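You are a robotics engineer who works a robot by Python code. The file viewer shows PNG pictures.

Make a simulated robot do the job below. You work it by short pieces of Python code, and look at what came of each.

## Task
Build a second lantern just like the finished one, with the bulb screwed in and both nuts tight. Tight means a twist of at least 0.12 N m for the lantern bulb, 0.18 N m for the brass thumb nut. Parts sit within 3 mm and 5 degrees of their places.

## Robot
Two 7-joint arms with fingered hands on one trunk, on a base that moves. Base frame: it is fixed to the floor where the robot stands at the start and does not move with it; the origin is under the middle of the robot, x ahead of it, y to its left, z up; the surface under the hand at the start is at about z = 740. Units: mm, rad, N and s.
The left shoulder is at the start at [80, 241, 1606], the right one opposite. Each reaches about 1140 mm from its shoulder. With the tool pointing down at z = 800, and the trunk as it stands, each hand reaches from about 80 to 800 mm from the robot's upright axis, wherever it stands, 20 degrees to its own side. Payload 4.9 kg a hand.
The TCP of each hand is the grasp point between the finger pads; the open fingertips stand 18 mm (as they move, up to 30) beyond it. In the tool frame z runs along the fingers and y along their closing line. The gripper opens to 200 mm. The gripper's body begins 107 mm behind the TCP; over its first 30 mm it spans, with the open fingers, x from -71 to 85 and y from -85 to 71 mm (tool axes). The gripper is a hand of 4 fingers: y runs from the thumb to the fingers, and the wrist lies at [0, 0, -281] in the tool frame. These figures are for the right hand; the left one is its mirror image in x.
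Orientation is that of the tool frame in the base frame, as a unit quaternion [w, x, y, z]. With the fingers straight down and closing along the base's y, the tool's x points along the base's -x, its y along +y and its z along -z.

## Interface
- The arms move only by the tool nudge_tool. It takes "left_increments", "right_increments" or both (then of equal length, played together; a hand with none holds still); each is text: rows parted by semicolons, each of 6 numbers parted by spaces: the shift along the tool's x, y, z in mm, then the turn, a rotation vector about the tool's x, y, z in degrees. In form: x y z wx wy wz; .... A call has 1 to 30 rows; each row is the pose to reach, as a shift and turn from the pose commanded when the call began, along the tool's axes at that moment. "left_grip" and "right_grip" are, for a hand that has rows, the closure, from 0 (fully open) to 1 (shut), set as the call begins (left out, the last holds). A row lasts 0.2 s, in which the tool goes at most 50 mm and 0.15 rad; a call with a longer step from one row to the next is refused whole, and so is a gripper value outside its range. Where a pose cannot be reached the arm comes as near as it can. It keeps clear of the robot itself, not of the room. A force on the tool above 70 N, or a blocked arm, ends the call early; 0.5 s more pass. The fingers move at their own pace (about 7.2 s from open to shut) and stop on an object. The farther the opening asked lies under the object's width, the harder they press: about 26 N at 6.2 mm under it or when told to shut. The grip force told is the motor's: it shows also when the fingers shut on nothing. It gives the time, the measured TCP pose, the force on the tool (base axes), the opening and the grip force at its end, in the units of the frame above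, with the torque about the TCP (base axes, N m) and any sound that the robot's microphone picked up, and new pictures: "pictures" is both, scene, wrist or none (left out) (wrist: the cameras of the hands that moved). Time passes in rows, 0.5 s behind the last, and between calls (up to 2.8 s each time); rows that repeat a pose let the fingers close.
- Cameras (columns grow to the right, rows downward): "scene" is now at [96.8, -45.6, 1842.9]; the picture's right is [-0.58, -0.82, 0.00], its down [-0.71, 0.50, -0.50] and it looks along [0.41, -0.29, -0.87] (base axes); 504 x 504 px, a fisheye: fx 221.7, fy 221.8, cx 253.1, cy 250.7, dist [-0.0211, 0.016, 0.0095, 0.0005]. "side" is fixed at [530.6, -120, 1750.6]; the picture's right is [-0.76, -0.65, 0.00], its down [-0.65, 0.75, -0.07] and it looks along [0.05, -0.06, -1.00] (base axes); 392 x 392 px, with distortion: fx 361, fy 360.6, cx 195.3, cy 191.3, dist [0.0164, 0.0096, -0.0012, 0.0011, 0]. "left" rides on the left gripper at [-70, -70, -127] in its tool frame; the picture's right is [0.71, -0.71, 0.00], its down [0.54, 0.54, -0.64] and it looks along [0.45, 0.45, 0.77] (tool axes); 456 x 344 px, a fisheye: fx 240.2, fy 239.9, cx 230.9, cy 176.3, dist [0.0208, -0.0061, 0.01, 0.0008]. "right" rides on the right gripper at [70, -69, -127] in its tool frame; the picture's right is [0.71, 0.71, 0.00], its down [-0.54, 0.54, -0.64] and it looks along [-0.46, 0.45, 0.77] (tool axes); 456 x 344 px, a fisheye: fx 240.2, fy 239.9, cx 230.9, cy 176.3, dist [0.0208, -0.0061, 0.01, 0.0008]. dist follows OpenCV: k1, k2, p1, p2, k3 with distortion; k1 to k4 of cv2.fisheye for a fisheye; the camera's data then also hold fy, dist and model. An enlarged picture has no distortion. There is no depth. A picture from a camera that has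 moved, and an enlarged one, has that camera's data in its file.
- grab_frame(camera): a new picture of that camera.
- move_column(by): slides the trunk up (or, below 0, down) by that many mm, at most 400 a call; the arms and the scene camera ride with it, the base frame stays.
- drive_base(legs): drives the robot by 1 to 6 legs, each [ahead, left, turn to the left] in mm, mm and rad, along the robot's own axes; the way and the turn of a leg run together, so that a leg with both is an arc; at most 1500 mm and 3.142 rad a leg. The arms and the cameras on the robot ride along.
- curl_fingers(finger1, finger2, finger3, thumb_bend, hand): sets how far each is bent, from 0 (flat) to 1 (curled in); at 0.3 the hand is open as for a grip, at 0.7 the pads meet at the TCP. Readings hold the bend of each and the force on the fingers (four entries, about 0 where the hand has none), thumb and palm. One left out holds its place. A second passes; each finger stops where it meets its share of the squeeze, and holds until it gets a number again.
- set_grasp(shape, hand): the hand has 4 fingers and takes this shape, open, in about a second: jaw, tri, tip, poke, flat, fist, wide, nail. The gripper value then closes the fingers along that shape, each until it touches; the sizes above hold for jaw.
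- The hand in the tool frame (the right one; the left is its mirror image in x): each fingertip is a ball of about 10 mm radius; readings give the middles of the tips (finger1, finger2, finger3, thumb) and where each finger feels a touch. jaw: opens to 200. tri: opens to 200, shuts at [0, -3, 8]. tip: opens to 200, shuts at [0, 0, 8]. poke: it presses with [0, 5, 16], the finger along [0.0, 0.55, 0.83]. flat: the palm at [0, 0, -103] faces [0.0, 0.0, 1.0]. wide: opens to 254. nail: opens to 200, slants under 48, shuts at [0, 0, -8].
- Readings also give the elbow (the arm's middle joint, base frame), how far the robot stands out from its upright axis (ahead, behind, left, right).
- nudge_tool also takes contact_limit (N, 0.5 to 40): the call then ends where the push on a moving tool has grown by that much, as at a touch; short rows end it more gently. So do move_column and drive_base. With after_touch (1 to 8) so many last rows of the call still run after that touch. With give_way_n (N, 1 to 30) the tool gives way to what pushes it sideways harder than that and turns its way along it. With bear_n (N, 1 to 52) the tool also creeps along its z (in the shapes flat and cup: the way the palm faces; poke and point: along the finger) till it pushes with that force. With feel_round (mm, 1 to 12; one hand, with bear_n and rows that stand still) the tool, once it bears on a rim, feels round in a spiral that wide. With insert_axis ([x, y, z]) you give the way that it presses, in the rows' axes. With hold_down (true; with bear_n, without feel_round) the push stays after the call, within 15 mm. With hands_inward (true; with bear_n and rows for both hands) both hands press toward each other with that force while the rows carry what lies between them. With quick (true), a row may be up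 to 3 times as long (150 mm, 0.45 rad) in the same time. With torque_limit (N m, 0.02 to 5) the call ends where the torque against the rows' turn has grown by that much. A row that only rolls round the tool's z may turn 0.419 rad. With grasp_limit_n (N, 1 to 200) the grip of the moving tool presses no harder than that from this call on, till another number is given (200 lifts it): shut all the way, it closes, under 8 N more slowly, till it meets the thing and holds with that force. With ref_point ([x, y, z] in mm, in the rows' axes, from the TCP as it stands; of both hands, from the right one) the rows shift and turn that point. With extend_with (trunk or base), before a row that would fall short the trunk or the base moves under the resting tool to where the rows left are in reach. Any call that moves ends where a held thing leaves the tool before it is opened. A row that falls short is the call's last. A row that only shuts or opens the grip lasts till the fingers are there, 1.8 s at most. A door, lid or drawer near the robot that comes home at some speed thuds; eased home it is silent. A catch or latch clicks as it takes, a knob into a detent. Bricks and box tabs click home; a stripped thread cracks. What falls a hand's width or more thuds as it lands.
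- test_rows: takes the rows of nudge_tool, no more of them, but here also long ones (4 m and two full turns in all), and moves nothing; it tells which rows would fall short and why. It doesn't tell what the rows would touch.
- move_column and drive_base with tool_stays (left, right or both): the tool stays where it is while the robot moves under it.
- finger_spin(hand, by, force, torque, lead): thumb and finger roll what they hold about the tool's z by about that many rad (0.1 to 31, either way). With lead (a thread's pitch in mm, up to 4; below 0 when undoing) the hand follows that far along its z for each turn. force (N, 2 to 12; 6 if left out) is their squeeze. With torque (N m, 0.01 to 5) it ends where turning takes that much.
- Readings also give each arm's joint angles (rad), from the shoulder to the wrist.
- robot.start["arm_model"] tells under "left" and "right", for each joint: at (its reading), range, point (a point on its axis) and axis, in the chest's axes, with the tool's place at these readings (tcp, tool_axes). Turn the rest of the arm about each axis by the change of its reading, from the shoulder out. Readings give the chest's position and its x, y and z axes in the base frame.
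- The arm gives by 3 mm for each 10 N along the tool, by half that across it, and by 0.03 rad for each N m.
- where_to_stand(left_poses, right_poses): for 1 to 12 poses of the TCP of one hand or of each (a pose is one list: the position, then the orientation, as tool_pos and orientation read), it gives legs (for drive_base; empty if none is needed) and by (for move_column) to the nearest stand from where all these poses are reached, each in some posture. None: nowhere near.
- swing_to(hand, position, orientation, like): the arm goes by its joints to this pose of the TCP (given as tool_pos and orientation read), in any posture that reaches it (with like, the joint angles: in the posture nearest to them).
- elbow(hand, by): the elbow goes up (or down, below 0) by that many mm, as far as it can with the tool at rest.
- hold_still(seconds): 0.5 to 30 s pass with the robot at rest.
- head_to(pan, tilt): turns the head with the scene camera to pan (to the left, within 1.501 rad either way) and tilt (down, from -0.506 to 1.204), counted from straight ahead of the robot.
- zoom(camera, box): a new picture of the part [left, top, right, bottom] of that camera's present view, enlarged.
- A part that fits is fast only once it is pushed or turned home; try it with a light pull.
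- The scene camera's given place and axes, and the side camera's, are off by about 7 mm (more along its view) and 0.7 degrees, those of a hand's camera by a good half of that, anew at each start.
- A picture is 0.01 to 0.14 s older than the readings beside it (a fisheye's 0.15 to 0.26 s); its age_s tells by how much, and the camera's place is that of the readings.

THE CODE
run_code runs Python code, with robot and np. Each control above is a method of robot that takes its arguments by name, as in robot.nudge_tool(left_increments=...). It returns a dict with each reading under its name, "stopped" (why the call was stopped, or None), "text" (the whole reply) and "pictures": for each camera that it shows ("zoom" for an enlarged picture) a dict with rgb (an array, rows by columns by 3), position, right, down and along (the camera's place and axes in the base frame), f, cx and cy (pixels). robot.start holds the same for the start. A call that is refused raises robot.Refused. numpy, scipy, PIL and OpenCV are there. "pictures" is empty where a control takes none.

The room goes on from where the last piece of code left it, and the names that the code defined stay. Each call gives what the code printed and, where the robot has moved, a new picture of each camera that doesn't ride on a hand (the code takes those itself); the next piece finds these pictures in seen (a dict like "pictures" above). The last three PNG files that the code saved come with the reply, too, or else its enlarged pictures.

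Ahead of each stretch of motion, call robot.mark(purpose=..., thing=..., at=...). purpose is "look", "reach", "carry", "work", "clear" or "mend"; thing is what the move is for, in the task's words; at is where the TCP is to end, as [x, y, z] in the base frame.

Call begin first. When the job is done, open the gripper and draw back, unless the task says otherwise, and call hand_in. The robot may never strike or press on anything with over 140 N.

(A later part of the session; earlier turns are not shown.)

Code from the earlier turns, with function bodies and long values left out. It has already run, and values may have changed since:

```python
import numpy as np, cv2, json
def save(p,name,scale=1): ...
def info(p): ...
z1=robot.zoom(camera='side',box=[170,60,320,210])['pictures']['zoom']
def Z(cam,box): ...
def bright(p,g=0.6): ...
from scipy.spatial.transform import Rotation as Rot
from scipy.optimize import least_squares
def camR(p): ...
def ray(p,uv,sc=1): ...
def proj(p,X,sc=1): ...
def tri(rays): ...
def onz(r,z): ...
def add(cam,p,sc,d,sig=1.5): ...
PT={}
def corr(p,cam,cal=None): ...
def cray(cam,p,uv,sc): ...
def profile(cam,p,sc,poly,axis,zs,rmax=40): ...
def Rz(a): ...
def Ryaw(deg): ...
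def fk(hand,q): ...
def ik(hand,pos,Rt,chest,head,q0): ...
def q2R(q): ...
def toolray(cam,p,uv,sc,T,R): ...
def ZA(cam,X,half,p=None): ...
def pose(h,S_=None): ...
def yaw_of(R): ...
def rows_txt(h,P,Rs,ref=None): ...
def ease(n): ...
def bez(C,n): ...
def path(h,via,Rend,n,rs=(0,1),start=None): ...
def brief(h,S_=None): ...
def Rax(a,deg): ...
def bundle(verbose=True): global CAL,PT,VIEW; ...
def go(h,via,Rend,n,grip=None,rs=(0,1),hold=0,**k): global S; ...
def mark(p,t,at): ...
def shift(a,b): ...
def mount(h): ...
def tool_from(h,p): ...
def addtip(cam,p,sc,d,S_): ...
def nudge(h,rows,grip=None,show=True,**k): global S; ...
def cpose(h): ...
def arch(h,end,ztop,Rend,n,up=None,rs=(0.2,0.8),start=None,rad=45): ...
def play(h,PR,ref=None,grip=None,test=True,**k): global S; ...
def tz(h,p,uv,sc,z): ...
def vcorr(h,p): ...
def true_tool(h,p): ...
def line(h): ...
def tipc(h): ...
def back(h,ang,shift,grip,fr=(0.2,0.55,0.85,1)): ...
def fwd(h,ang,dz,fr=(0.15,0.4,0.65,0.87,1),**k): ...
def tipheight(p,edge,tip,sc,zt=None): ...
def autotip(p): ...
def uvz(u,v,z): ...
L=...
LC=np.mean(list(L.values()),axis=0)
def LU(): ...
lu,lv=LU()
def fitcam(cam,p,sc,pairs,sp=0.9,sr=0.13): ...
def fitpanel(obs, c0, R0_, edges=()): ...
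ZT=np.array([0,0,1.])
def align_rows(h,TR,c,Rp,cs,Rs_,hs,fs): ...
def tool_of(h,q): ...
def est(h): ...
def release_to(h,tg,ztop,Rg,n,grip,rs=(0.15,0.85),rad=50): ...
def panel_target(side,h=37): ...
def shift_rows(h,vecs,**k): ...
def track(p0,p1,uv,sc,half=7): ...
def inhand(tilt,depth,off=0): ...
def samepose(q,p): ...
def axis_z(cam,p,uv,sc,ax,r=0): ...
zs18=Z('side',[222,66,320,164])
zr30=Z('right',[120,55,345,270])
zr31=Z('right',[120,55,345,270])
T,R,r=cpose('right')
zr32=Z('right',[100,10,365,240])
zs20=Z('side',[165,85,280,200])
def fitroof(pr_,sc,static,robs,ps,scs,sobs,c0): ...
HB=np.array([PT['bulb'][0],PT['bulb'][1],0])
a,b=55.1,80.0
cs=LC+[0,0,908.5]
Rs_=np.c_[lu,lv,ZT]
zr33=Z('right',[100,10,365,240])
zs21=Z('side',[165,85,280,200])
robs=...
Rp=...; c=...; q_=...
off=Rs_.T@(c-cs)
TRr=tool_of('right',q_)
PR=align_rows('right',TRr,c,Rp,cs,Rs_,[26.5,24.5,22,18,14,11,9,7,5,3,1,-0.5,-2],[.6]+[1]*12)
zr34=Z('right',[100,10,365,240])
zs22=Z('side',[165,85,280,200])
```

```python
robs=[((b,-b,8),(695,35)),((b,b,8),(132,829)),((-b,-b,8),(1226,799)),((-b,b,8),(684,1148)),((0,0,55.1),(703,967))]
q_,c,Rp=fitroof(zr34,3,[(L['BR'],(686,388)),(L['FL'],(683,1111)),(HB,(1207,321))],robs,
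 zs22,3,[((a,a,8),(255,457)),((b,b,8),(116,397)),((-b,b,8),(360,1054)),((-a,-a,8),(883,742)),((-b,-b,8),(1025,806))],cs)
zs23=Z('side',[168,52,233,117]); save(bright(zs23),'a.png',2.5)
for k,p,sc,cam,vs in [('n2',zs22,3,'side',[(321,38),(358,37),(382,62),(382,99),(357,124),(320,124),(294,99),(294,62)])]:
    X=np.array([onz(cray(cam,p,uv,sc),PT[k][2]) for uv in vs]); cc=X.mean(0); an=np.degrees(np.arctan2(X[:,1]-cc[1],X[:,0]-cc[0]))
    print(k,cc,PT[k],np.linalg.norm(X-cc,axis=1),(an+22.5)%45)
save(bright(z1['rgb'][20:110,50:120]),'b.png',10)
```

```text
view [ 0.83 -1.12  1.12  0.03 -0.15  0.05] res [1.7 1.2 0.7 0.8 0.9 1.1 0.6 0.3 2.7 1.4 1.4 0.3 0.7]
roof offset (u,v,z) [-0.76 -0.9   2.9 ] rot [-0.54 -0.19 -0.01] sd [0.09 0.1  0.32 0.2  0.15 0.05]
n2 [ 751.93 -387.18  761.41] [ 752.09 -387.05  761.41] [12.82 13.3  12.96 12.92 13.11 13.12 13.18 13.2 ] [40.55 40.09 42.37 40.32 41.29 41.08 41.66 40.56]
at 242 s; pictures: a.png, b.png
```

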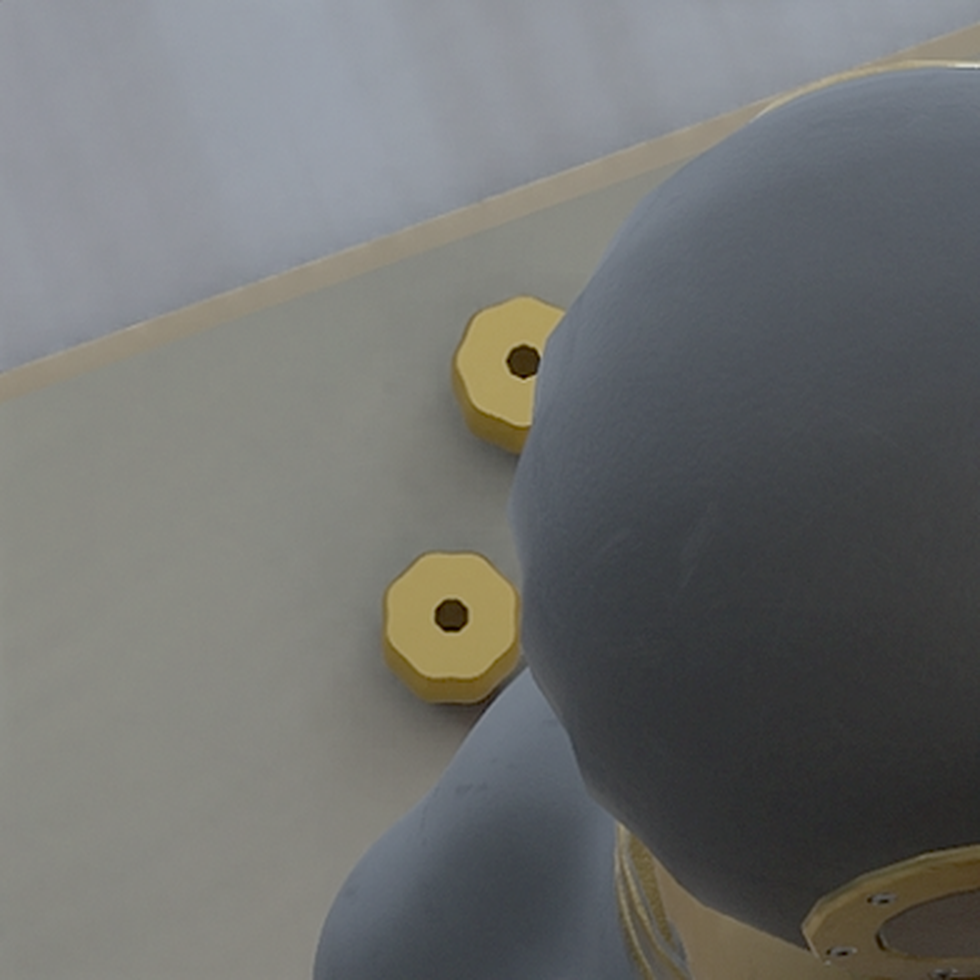

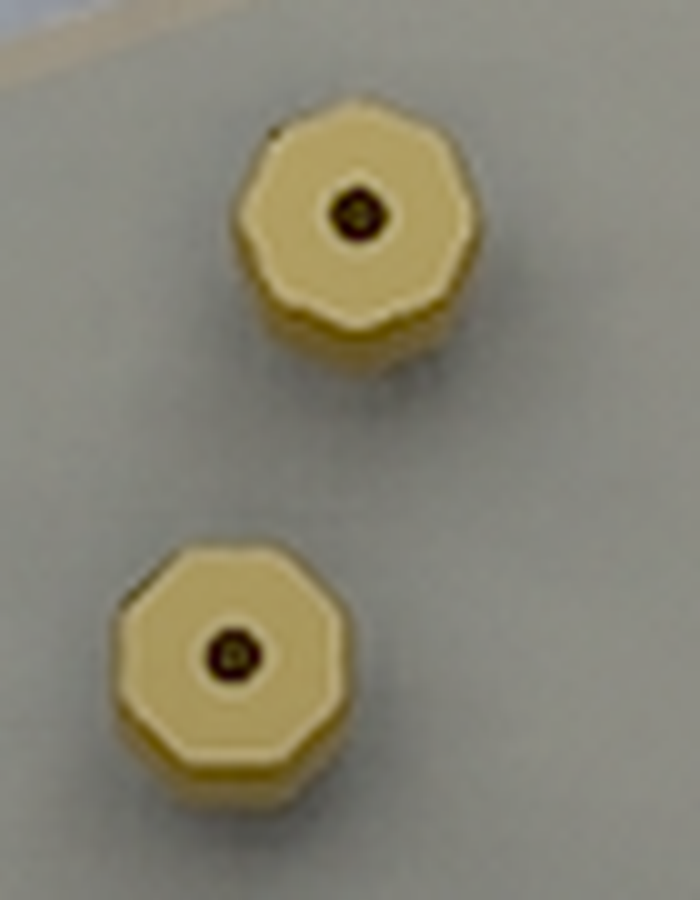

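```python
N2=PT['n2'].copy(); N1=PT['n1'].copy()
tg=np.array([N2[0],N2[1],900.])
mark('reach','brass thumb nut',[N2[0],N2[1],765])
release_to('right',tg,1015,Ryaw(-4.1),16,0.81,rs=(0.15,0.85),rad=35)
S=robot.move_column(by=-95); brief('right')
T,R,r=cpose('right')
zr35=Z('right',[160,55,305,215]); save(bright(zr35),'b.png',3); save(bright(r),'a.png',2)
zs24=Z('side',[165,85,280,200]); save(bright(zs24),'c.png',3)
```

```text
Traceback (most recent call last):
  File "code70", line 4, in <module>
    release_to('right',tg,1015,Ryaw(-4.1),16,0.81,rs=(0.15,0.85),rad=35)
    ~~~~~~~~~~^^^^^^^^^^^^^^^^^^^^^^^^^^^^^^^^^^^^^^^^^^^^^^^^^^^^^^^^^^
  File "code41", line 6, in release_to
    return play(h,([ref[0]]+list(P),[ref[1]]+Rs),ref=ref,grip=grip)
  File "code22", line 18, in play
    S=robot.nudge_tool(**kw,**k); brief(h); return S
Refused: row 9 steps farther than a row can; nothing moved
at 242 s; pictures: scene, side
```

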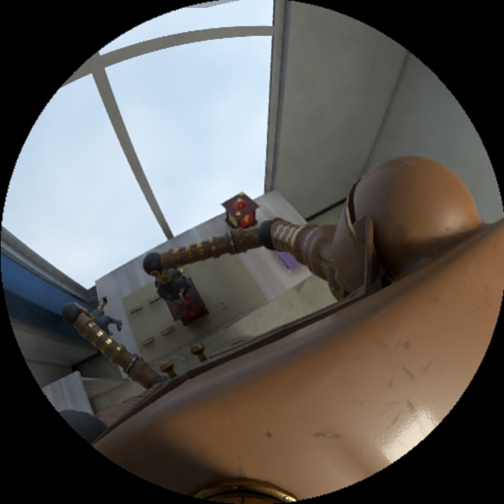

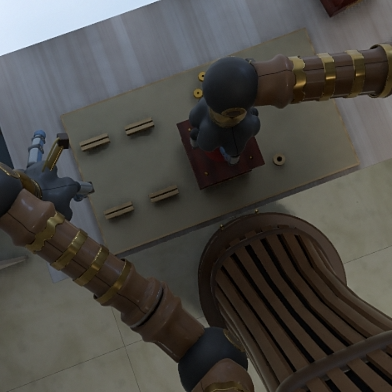

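```python
release_to('right',tg,1015,Ryaw(-4.1),17,0.81,rs=(0.08,0.95),rad=35)
S=robot.move_column(by=-95); brief('right')
T,R,r=cpose('right')
zr35=Z('right',[160,55,305,215]); save(bright(zr35),'b.png',3); save(bright(r),'a.png',2)
zs24=Z('side',[165,85,280,200]); save(bright(zs24),'c.png',3)
```

```text
t 246.7 stopped: None | pos [ 752.6 -388.1  900.3] yaw -4.2 z-axis [    4.    -4. -1000.] | F [-0.3, 0.1, 0.0] M [0.0, 0.03, 0.04] | w 38.6 ff 0.1 [0.0, 0.0, 0.0, 0.0, 0.0, 0.0]
   tips [[29.6, -0.3, 8.2], [-0.6, 29.8, 8.1], [-28.5, 0.4, 8.5], [0.5, -29.2, 8.4]] q [0.14, 0.752, -1.239, 1.04, 0.71, -1.389, -1.101] chest z 1605.8
   extra {"right joints allow a turn about the tool's z of": [4.363, -2.094]}
t 248.4 stopped: None | pos [ 751.2 -387.5  807.4] yaw -4.4 z-axis [    6.    -4. -1000.] | F [-0.4, 0.5, 0.9] M [0.0, -0.01, -0.01] | w 38.6 ff 0.1 [0.0, 0.1, 0.0, 0.0, 0.1, 0.0]
   tips [[29.6, -0.3, 8.2], [-0.6, 29.8, 8.1], [-28.5, 0.4, 8.5], [0.5, -29.2, 8.4]] q [0.145, 0.757, -1.251, 1.047, 0.716, -1.388, -1.096] chest z 1510.1
   cam-pose [ 751.1  -387.    805.43] yaw -4.17 z-axis [    3.    -5. -1000.]
at 248 s; pictures: scene, side, b.png, a.png, c.png
```

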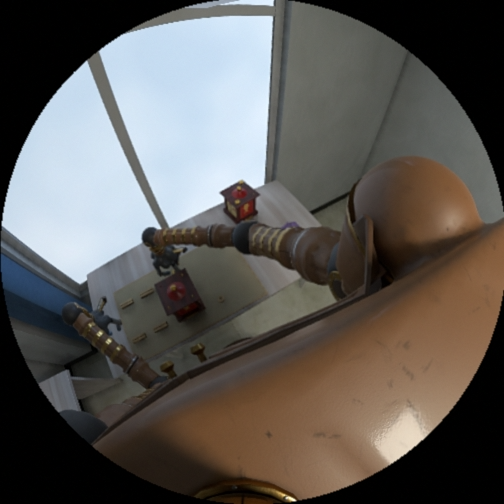

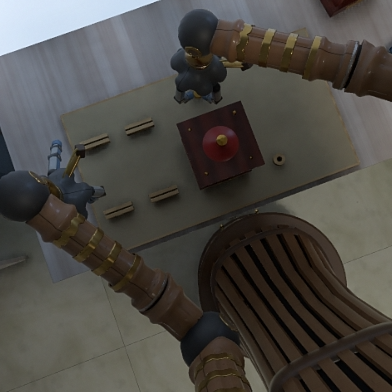

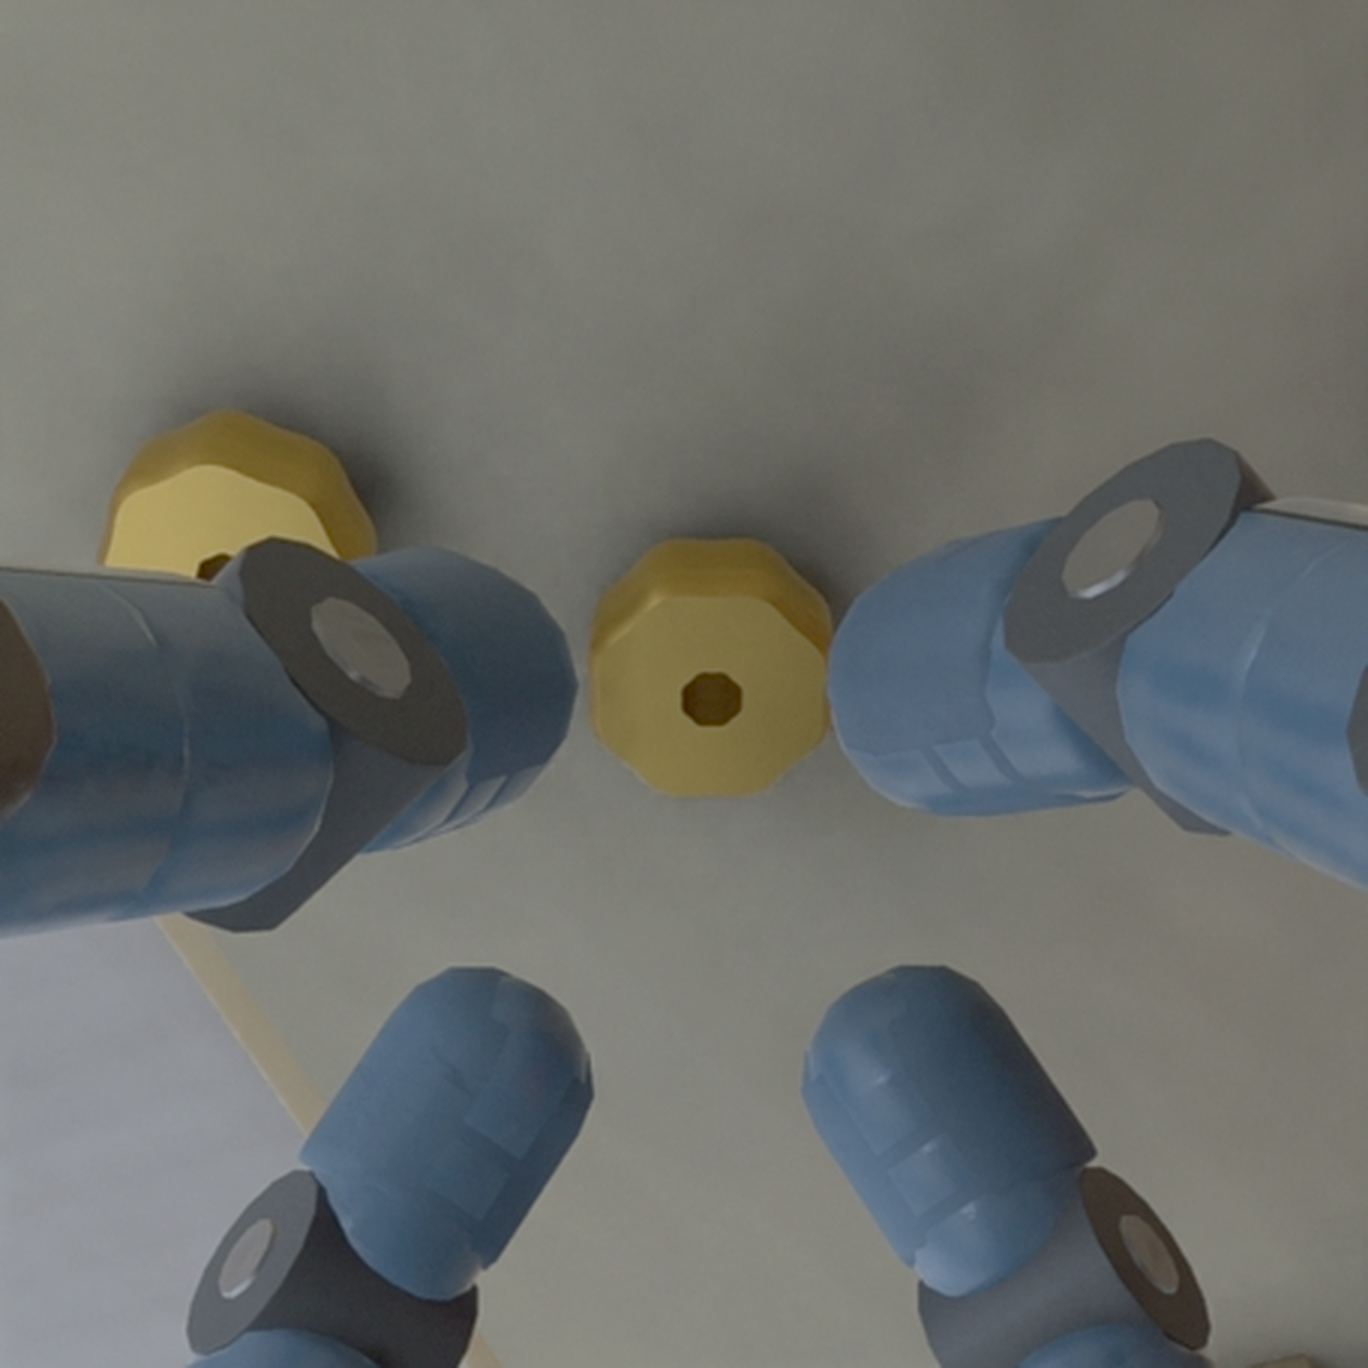

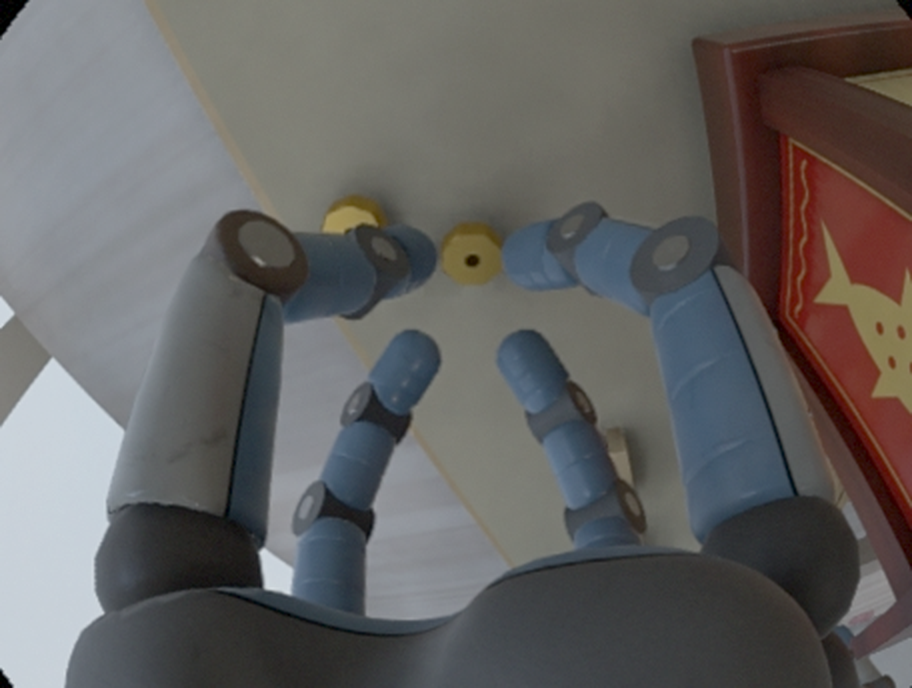

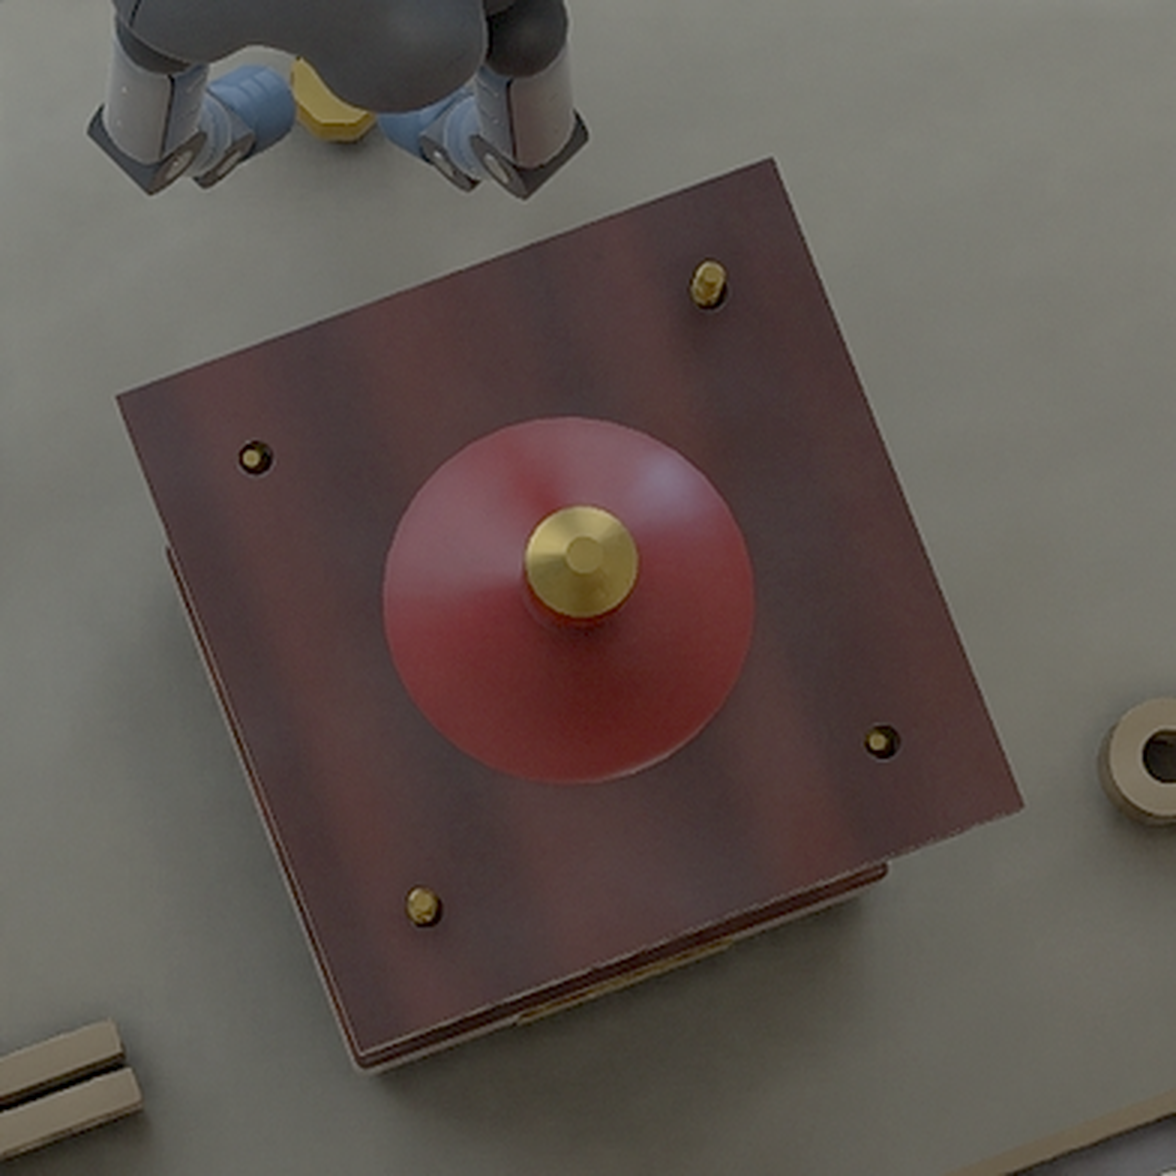

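```python
q_=fitcam('right',zr35,3,[(N2,(712,699))]); ref=tool_of('right',q_); print(ref[0],ref[1].T@(N2-ref[0]))
tg=np.array([N2[0],N2[1],764.7])-Ryaw(-4.1)@[0.3,0.5,0]
play('right',path('right',[[tg[0],tg[1],790],tg],Ryaw(-4.1),7,start=ref),ref=ref,contact_limit=3)
zr36=Z('right',[160,85,305,230])
print(tz('right',zr36,(684,800),3,4))
save(bright(zr36),'a.png',3)
```

```text
right view corr [-1.54  0.35  0.1  -0.03 -0.11 -0.02] res [0.12]
[ 752.6  -388.15  805.62] [ 0.82  1.31 44.21]
t 250.9 stopped: stopped in row 7 (right hand): the force on the tool changed by as much as was asked; the commanded pose now lies on the row's line, as far along as the tool got | pos [ 752.1 -386.   767.8] yaw -4.4 z-axis [   -6.     6. -1000.] | F [-0.2, -0.5, 1.1] M [0.0, 0.03, -0.02] | w 38.7 ff 0.0 [0.3, 0.2, 0.1, 0.1, 0.1, 0.0]
   tips [[29.6, -0.3, 8.2], [-0.6, 29.8, 8.1], [-28.5, 0.4, 8.5], [0.5, -29.2, 8.4]] q [0.077, 0.752, -1.225, 0.906, 0.733, -1.297, -1.141] chest z 1510.0
   extra {"right joints allow a turn about the tool's z of": [4.363, -1.92], 'stopped in row 7 (right hand)': "the force on the tool changed by as much as was asked; the commanded pose now lies on the row's line, as far along as the tool got"}
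[-6.82  4.31  4.  ]
at 251 s; pictures: scene, side, a.png
```

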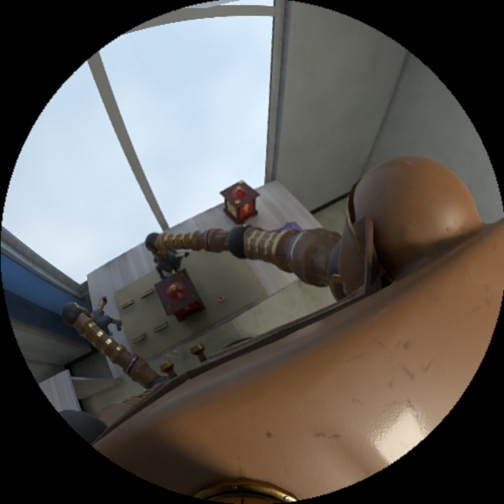

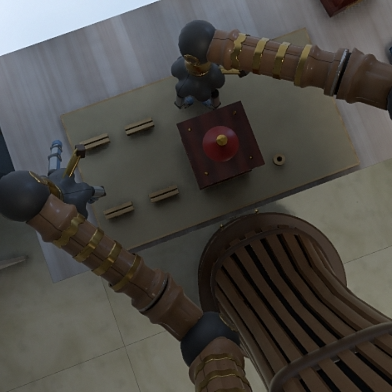

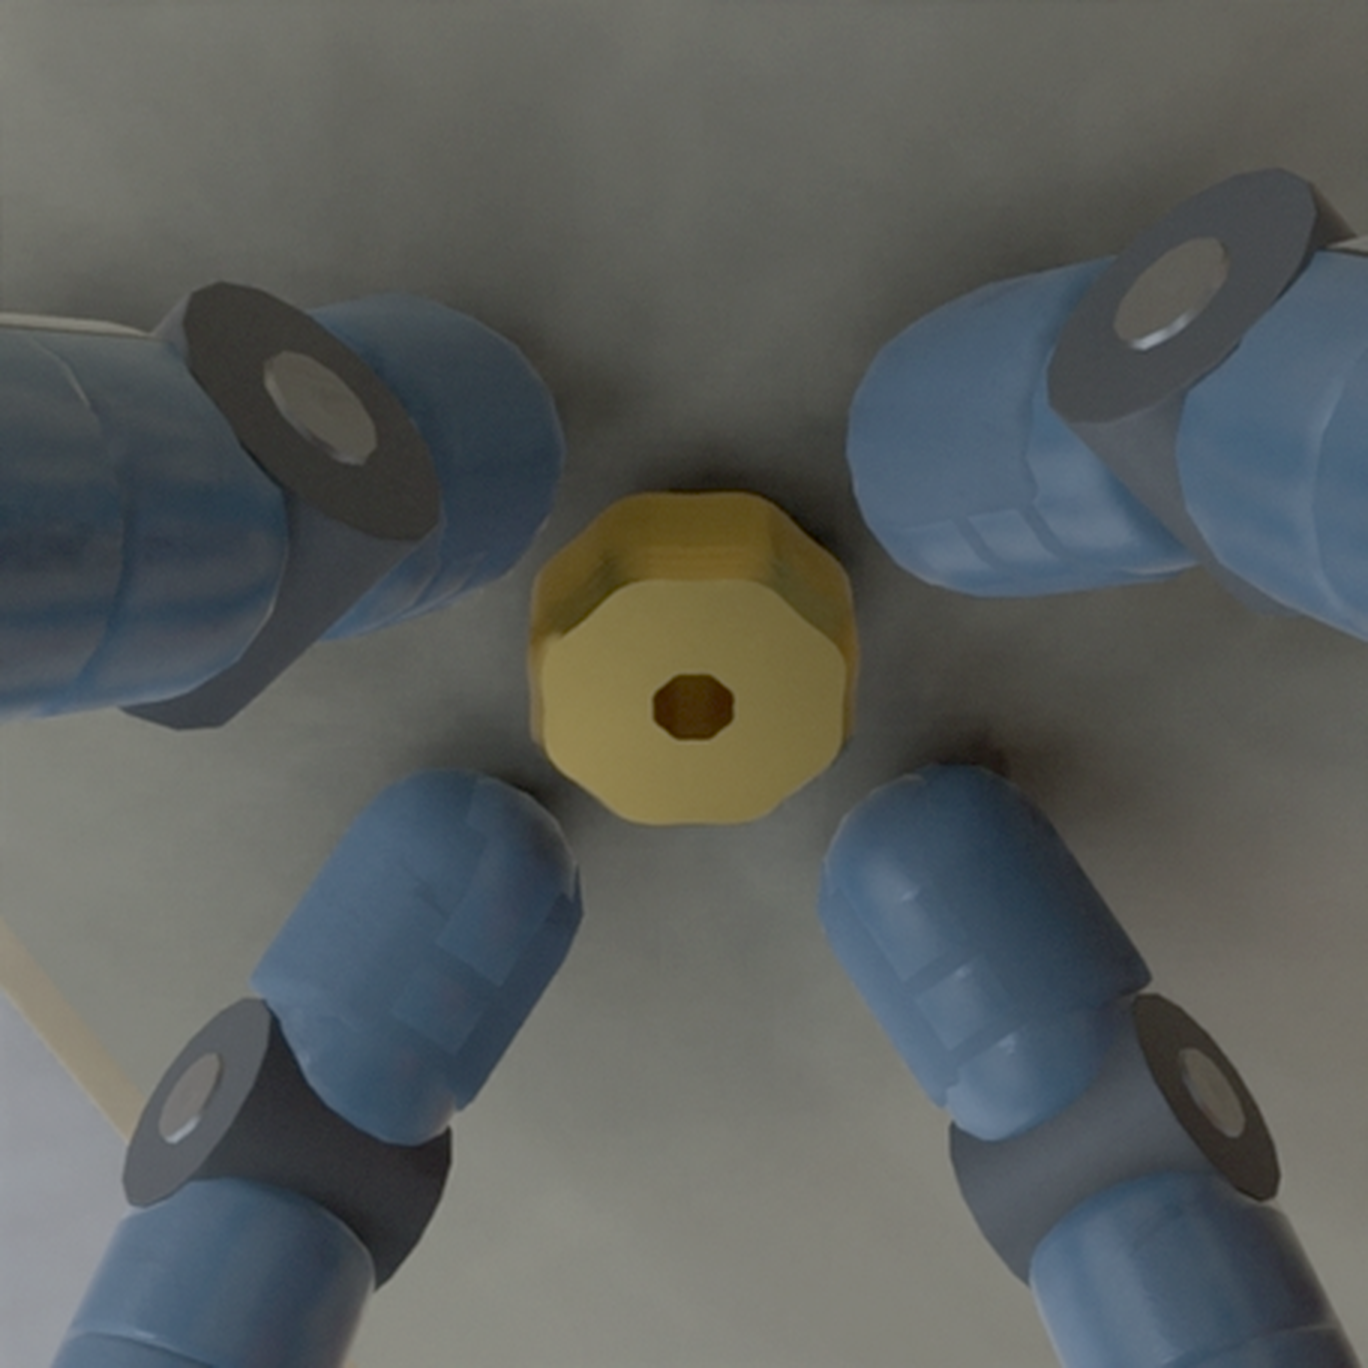

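```python
for z in (3,4,5): print(tz('right',zr36,(694,706),3,z))
nudge('right',[[0]*6],grip=1,grasp_limit_n=8)
T,R,r=cpose('right')
zr37=Z('right',[160,85,305,230]); save(bright(zr37),'a.png',3)
```

```text
[ 0.81 -2.27  3.  ]
[ 0.31 -1.74  4.  ]
[-0.2  -1.22  5.  ]
t 252.3 stopped: None | pos [ 752.1 -385.9  767.5] yaw -4.4 z-axis [   -6.     6. -1000.] | F [0.4, 0.2, 0.2] M [0.03, 0.05, -0.02] | w 23.7 ff 5.6 [5.7, 4.7, 4.9, 0.0, 4.9, 0.0]
   tips [[20.8, -0.5, 8.2], [-0.3, 20.7, 6.7], [-20.6, 0.3, 7.5], [-0.7, -22.7, 7.7]] q [0.077, 0.75, -1.225, 0.906, 0.731, -1.297, -1.141] chest z 1510.0
   extra {'left_mean force': [-0.11, -0.17, 0.18], 'right_mean force': [-0.24, 0.03, 0.99], 'right_touch': [[12.4, -0.6, 8.2], [0.1, 11.9, 6.6], [-13.1, -1.7, 7.9], [0.1, -13.5, 8.5]], "right joints allow a turn about the tool's z of": [4.363, -1.92]}
   cam-pose [ 753.21 -384.53  767.1 ] yaw -4.10 z-axis [   -2.     3. -1000.]
at 252 s; pictures: scene, side, a.png
```

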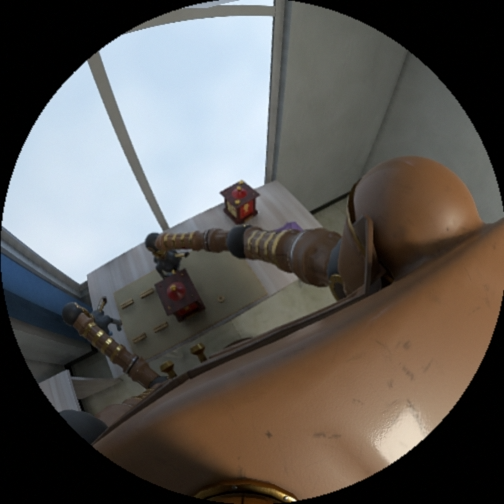

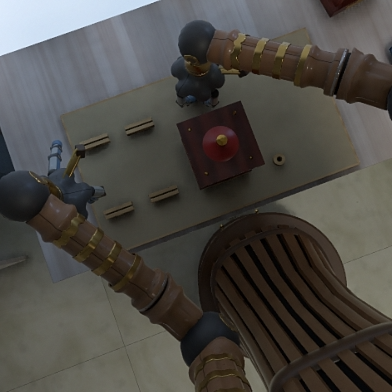

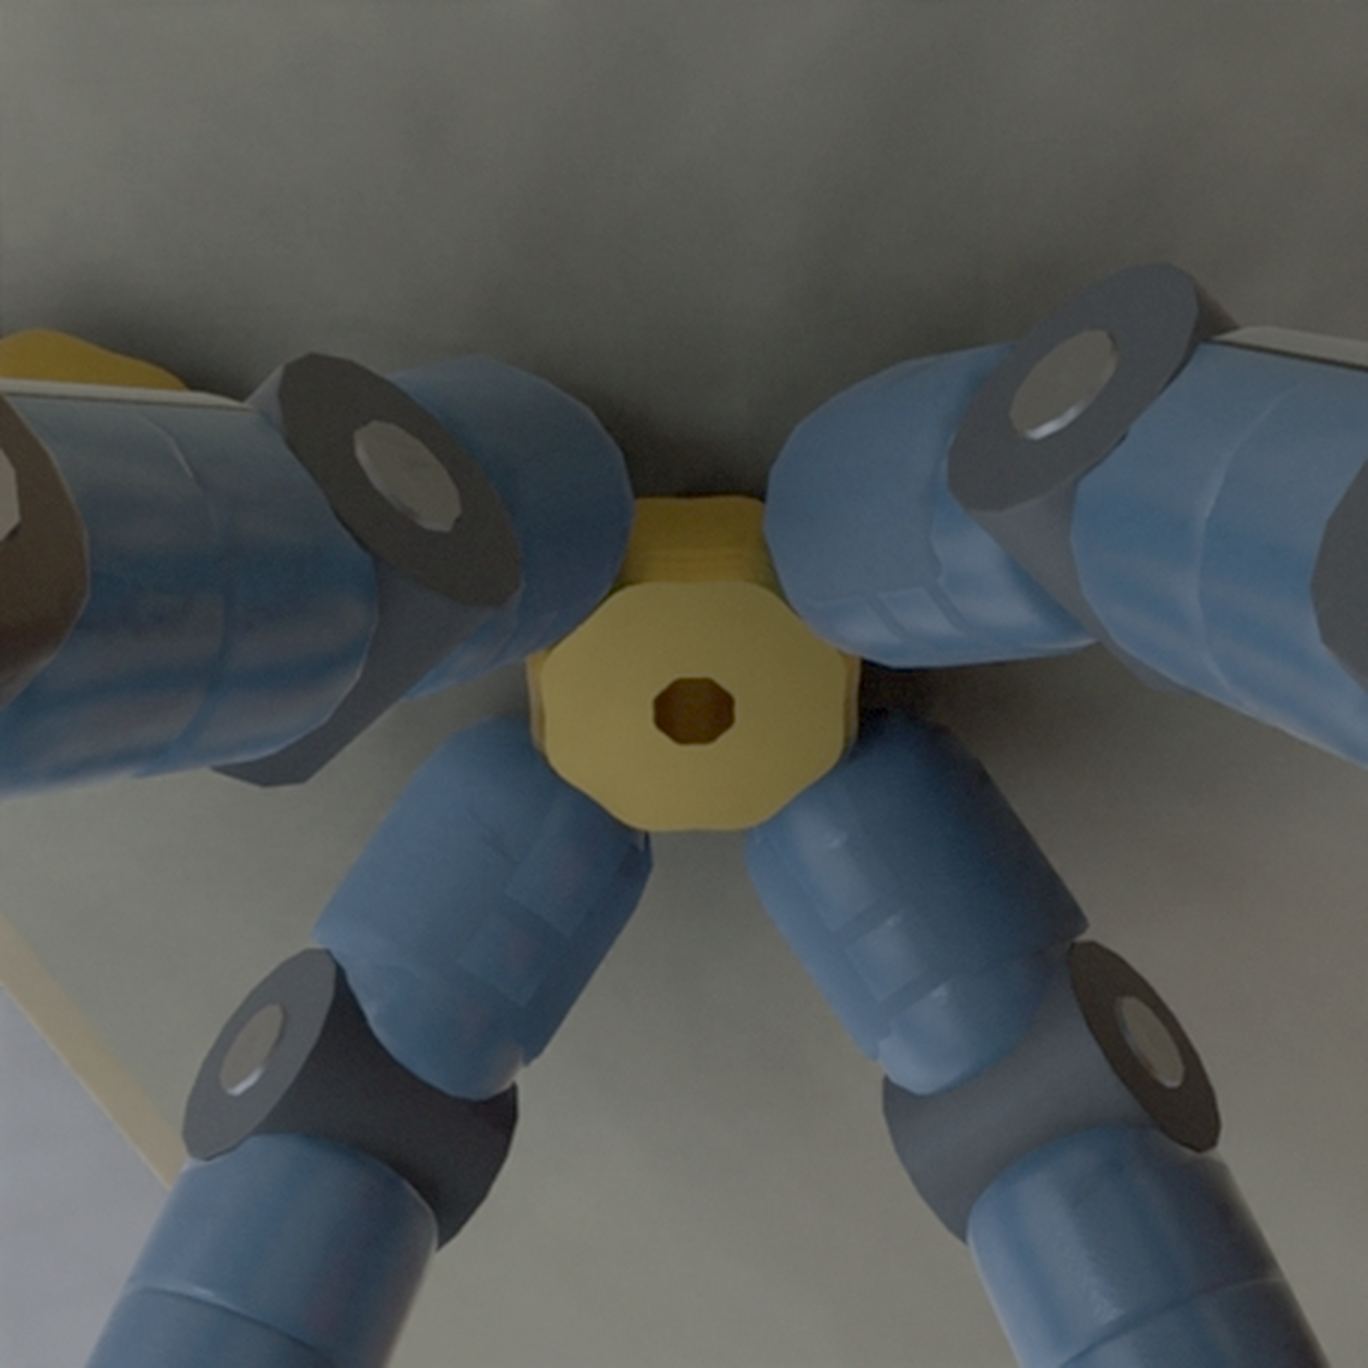

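```python
for nm,p,pts in [('knob grip',zr31,[('dip',(429,877)),('pip',(277,1172))]),('open 44',zr30,[('dip',(377,921)),('pip',(233,1213))])]:
    T,R=tool_from('right',p)
    for n,uv in pts:
        o,d=toolray('right',p,uv,3,T,R); print(nm,n,o+d*(-11-o[1])/d[1])
print(S['text'].split('right_bend')[1][:30])
for k,uv in {'BR':(711,277),'FL':(424,903)}.items(): print(k,onz(cray('side',zs24,uv,3),L[k][2])-L[k])
ref=est('right'); Rg=Ryaw(100)
tg=L['BR']+[0,0,44]-Rg@[-0.1,-1.3,0]
mark('carry','brass thumb nut',tg-[0,0,30])
play('right',arch('right',tg,995,Rg,22,start=ref,rs=(0.35,0.97),rad=35),ref=ref)
T,R,r=cpose('right')
zr38=Z('right',[160,85,305,230]); save(bright(zr38),'a.png',3); save(bright(r),'b.png',2)
zs25=Z('side',[190,80,270,160]); save(bright(zs25),'c.png',3)
```

```text
knob grip dip [-39.66 -11.   -10.08]
knob grip pip [-61.24 -11.   -44.93]
open 44 dip [-51.28 -11.   -10.39]
open 44 pip [-70.21 -11.   -46.61]
: [0.66, 0.66, 0.66, 0.65]
rig
BR [-0.32  0.52  0.  ]
FL [-0.55  0.2   0.  ]
Traceback (most recent call last):
  File "code74", line 10, in <module>
    play('right',arch('right',tg,995,Rg,22,start=ref,rs=(0.35,0.97),rad=35),ref=ref)
    ~~~~^^^^^^^^^^^^^^^^^^^^^^^^^^^^^^^^^^^^^^^^^^^^^^^^^^^^^^^^^^^^^^^^^^^^^^^^^^^^
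  File "code22", line 18, in play
    S=robot.nudge_tool(**kw,**k); brief(h); return S
Refused: row 10 steps farther than a row can; nothing moved
at 252 s; pictures: scene, side
```

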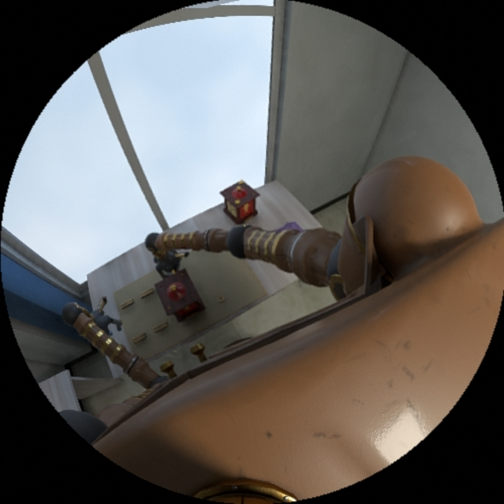

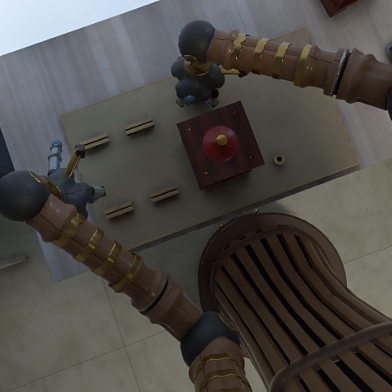

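```python
ref=est('right'); Rg=Ryaw(100); tg=L['BR']+np.array([0,0,44])-Rg@np.array([-0.1,-1.3,0])
print(tg)
for n in range(18,31):
    P,Rs=arch('right',tg,995,Rg,n,start=ref,rs=(0.05,1),rad=35)
    RR=[ref[1]]+Rs; PP=np.vstack([ref[0],P])
    a=max(np.linalg.norm(Rot.from_matrix(RR[i].T@RR[i+1]).as_rotvec()) for i in range(n)); d=np.linalg.norm(np.diff(PP,axis=0),axis=1).max()
    if a<0.135: break
print(n,a,d); print(np.round(P))
mark('carry','brass thumb nut',tg)
play('right',(P,Rs),ref=ref)
zr38=Z('right',[160,85,305,230])
save(zr38['rgb'],'zr38',3)
pr38=robot.grab_frame(camera='right')['pictures']['right']; save(pr38['rgb'],'pr38',2)
```

```text
[ 619.45 -362.28  977.4 ]
22 0.13008806556203278 24.33965774812043
[[ 753. -385.  773.]
 [ 753. -385.  780.]
 [ 753. -385.  790.]
 [ 753. -385.  803.]
 [ 753. -385.  817.]
 [ 753. -385.  835.]
 [ 753. -385.  854.]
 [ 753. -385.  876.]
 [ 753. -385.  898.]
 [ 753. -385.  922.]
 [ 753. -385.  946.]
 [ 752. -385.  971.]
 [ 739. -383.  990.]
 [ 718. -379.  995.]
 [ 697. -376.  995.]
 [ 677. -372.  995.]
 [ 660. -369.  995.]
 [ 646. -367.  995.]
 [ 634. -365.  993.]
 [ 625. -363.  988.]
 [ 620. -362.  982.]
 [ 619. -362.  977.]]
t 257.2 stopped: None | pos [ 618.8 -362.6  980. ] yaw -260.2 z-axis [    0.    -0. -1000.] | F [-0.1, 0.6, -1.6] M [-0.01, -0.01, -0.01] | w 23.4 ff 7.7 [6.9, 5.8, 6.3, 0.0, 7.3, 0.1]
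   tips [[20.3, 0.3, 8.4], [0.3, 18.8, 7.5], [-20.6, 0.3, 7.5], [0.2, -21.3, 8.2]] q [0.539, 0.951, -1.653, 1.841, 0.949, -1.66, -2.461] chest z 1510.5
   extra {'right_touch': [[13.5, -0.8, 7.7], [0.0, 12.5, 8.1], [-12.6, -0.9, 8.2], [0.6, -14.3, 8.0]], "right joints allow a turn about the tool's z of": [5.76, -0.698]}
Traceback (most recent call last):
  File "code76", line 12, in <module>
    save(zr38['rgb'],'zr38',3)
    ~~~~^^^^^^^^^^^^^^^^^^^^^^
  File "code1", line 8, in save
    im.save(name)
    ~~~~~~~^^^^^^
ValueError: unknown file extension:
at 257 s; pictures: scene, side, 336_zoom.png
```

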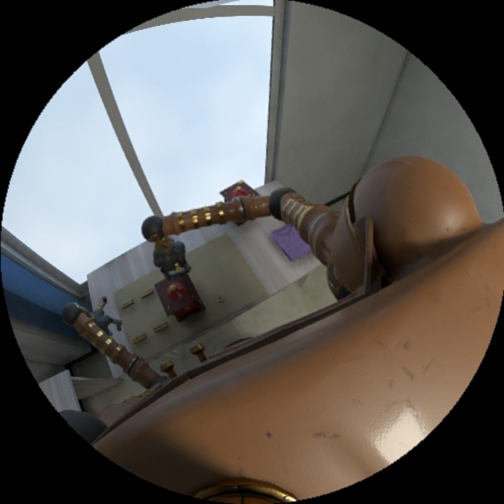

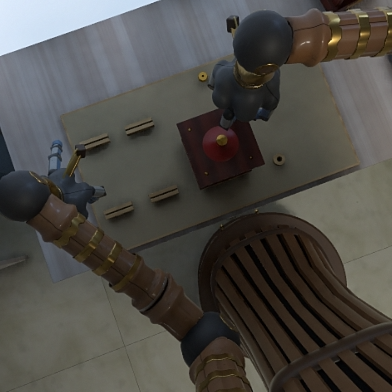

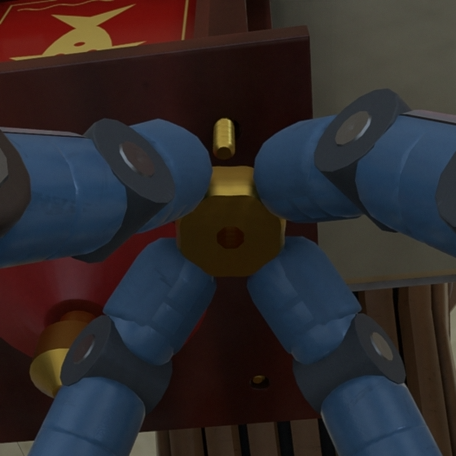

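```python
save(bright(zr38['rgb']),'zr38.png',3)
pr38=robot.grab_frame(camera='right')['pictures']['right']; save(bright(pr38['rgb']),'pr38.png',3)
T,R,_=cpose('right')
q=corr(zr38,'right')
print('pred stud top',proj(q,L['BR'],3), 'base',proj(q,L['BR']-[0,0,14],3))
print({k:(np.round(v,1),np.round(proj(corr(pr38,'right'),v,3))) for k,v in L.items()})
```

```text
   cam-pose [ 618.81 -362.02  978.4 ] yaw -260.05 z-axis [   -0.     2. -1000.]
pred stud top [687.38 442.95] base [686.03 371.71]
{'BL': (array([ 673.4, -265.1,  918. ]), array([358., 407.])), 'BR': (array([ 620.7, -362. ,  933.4]), array([700., 385.])), 'FR': (array([ 524. , -309.8,  918.1]), array([732., 616.])), 'FL': (array([ 576.5, -212.7,  933.3]), array([455., 664.])), 'tip': (array([ 598.6, -287.2,  865. ]), array([577., 437.]))}
at 257 s; pictures: zr38.png, pr38.png
```

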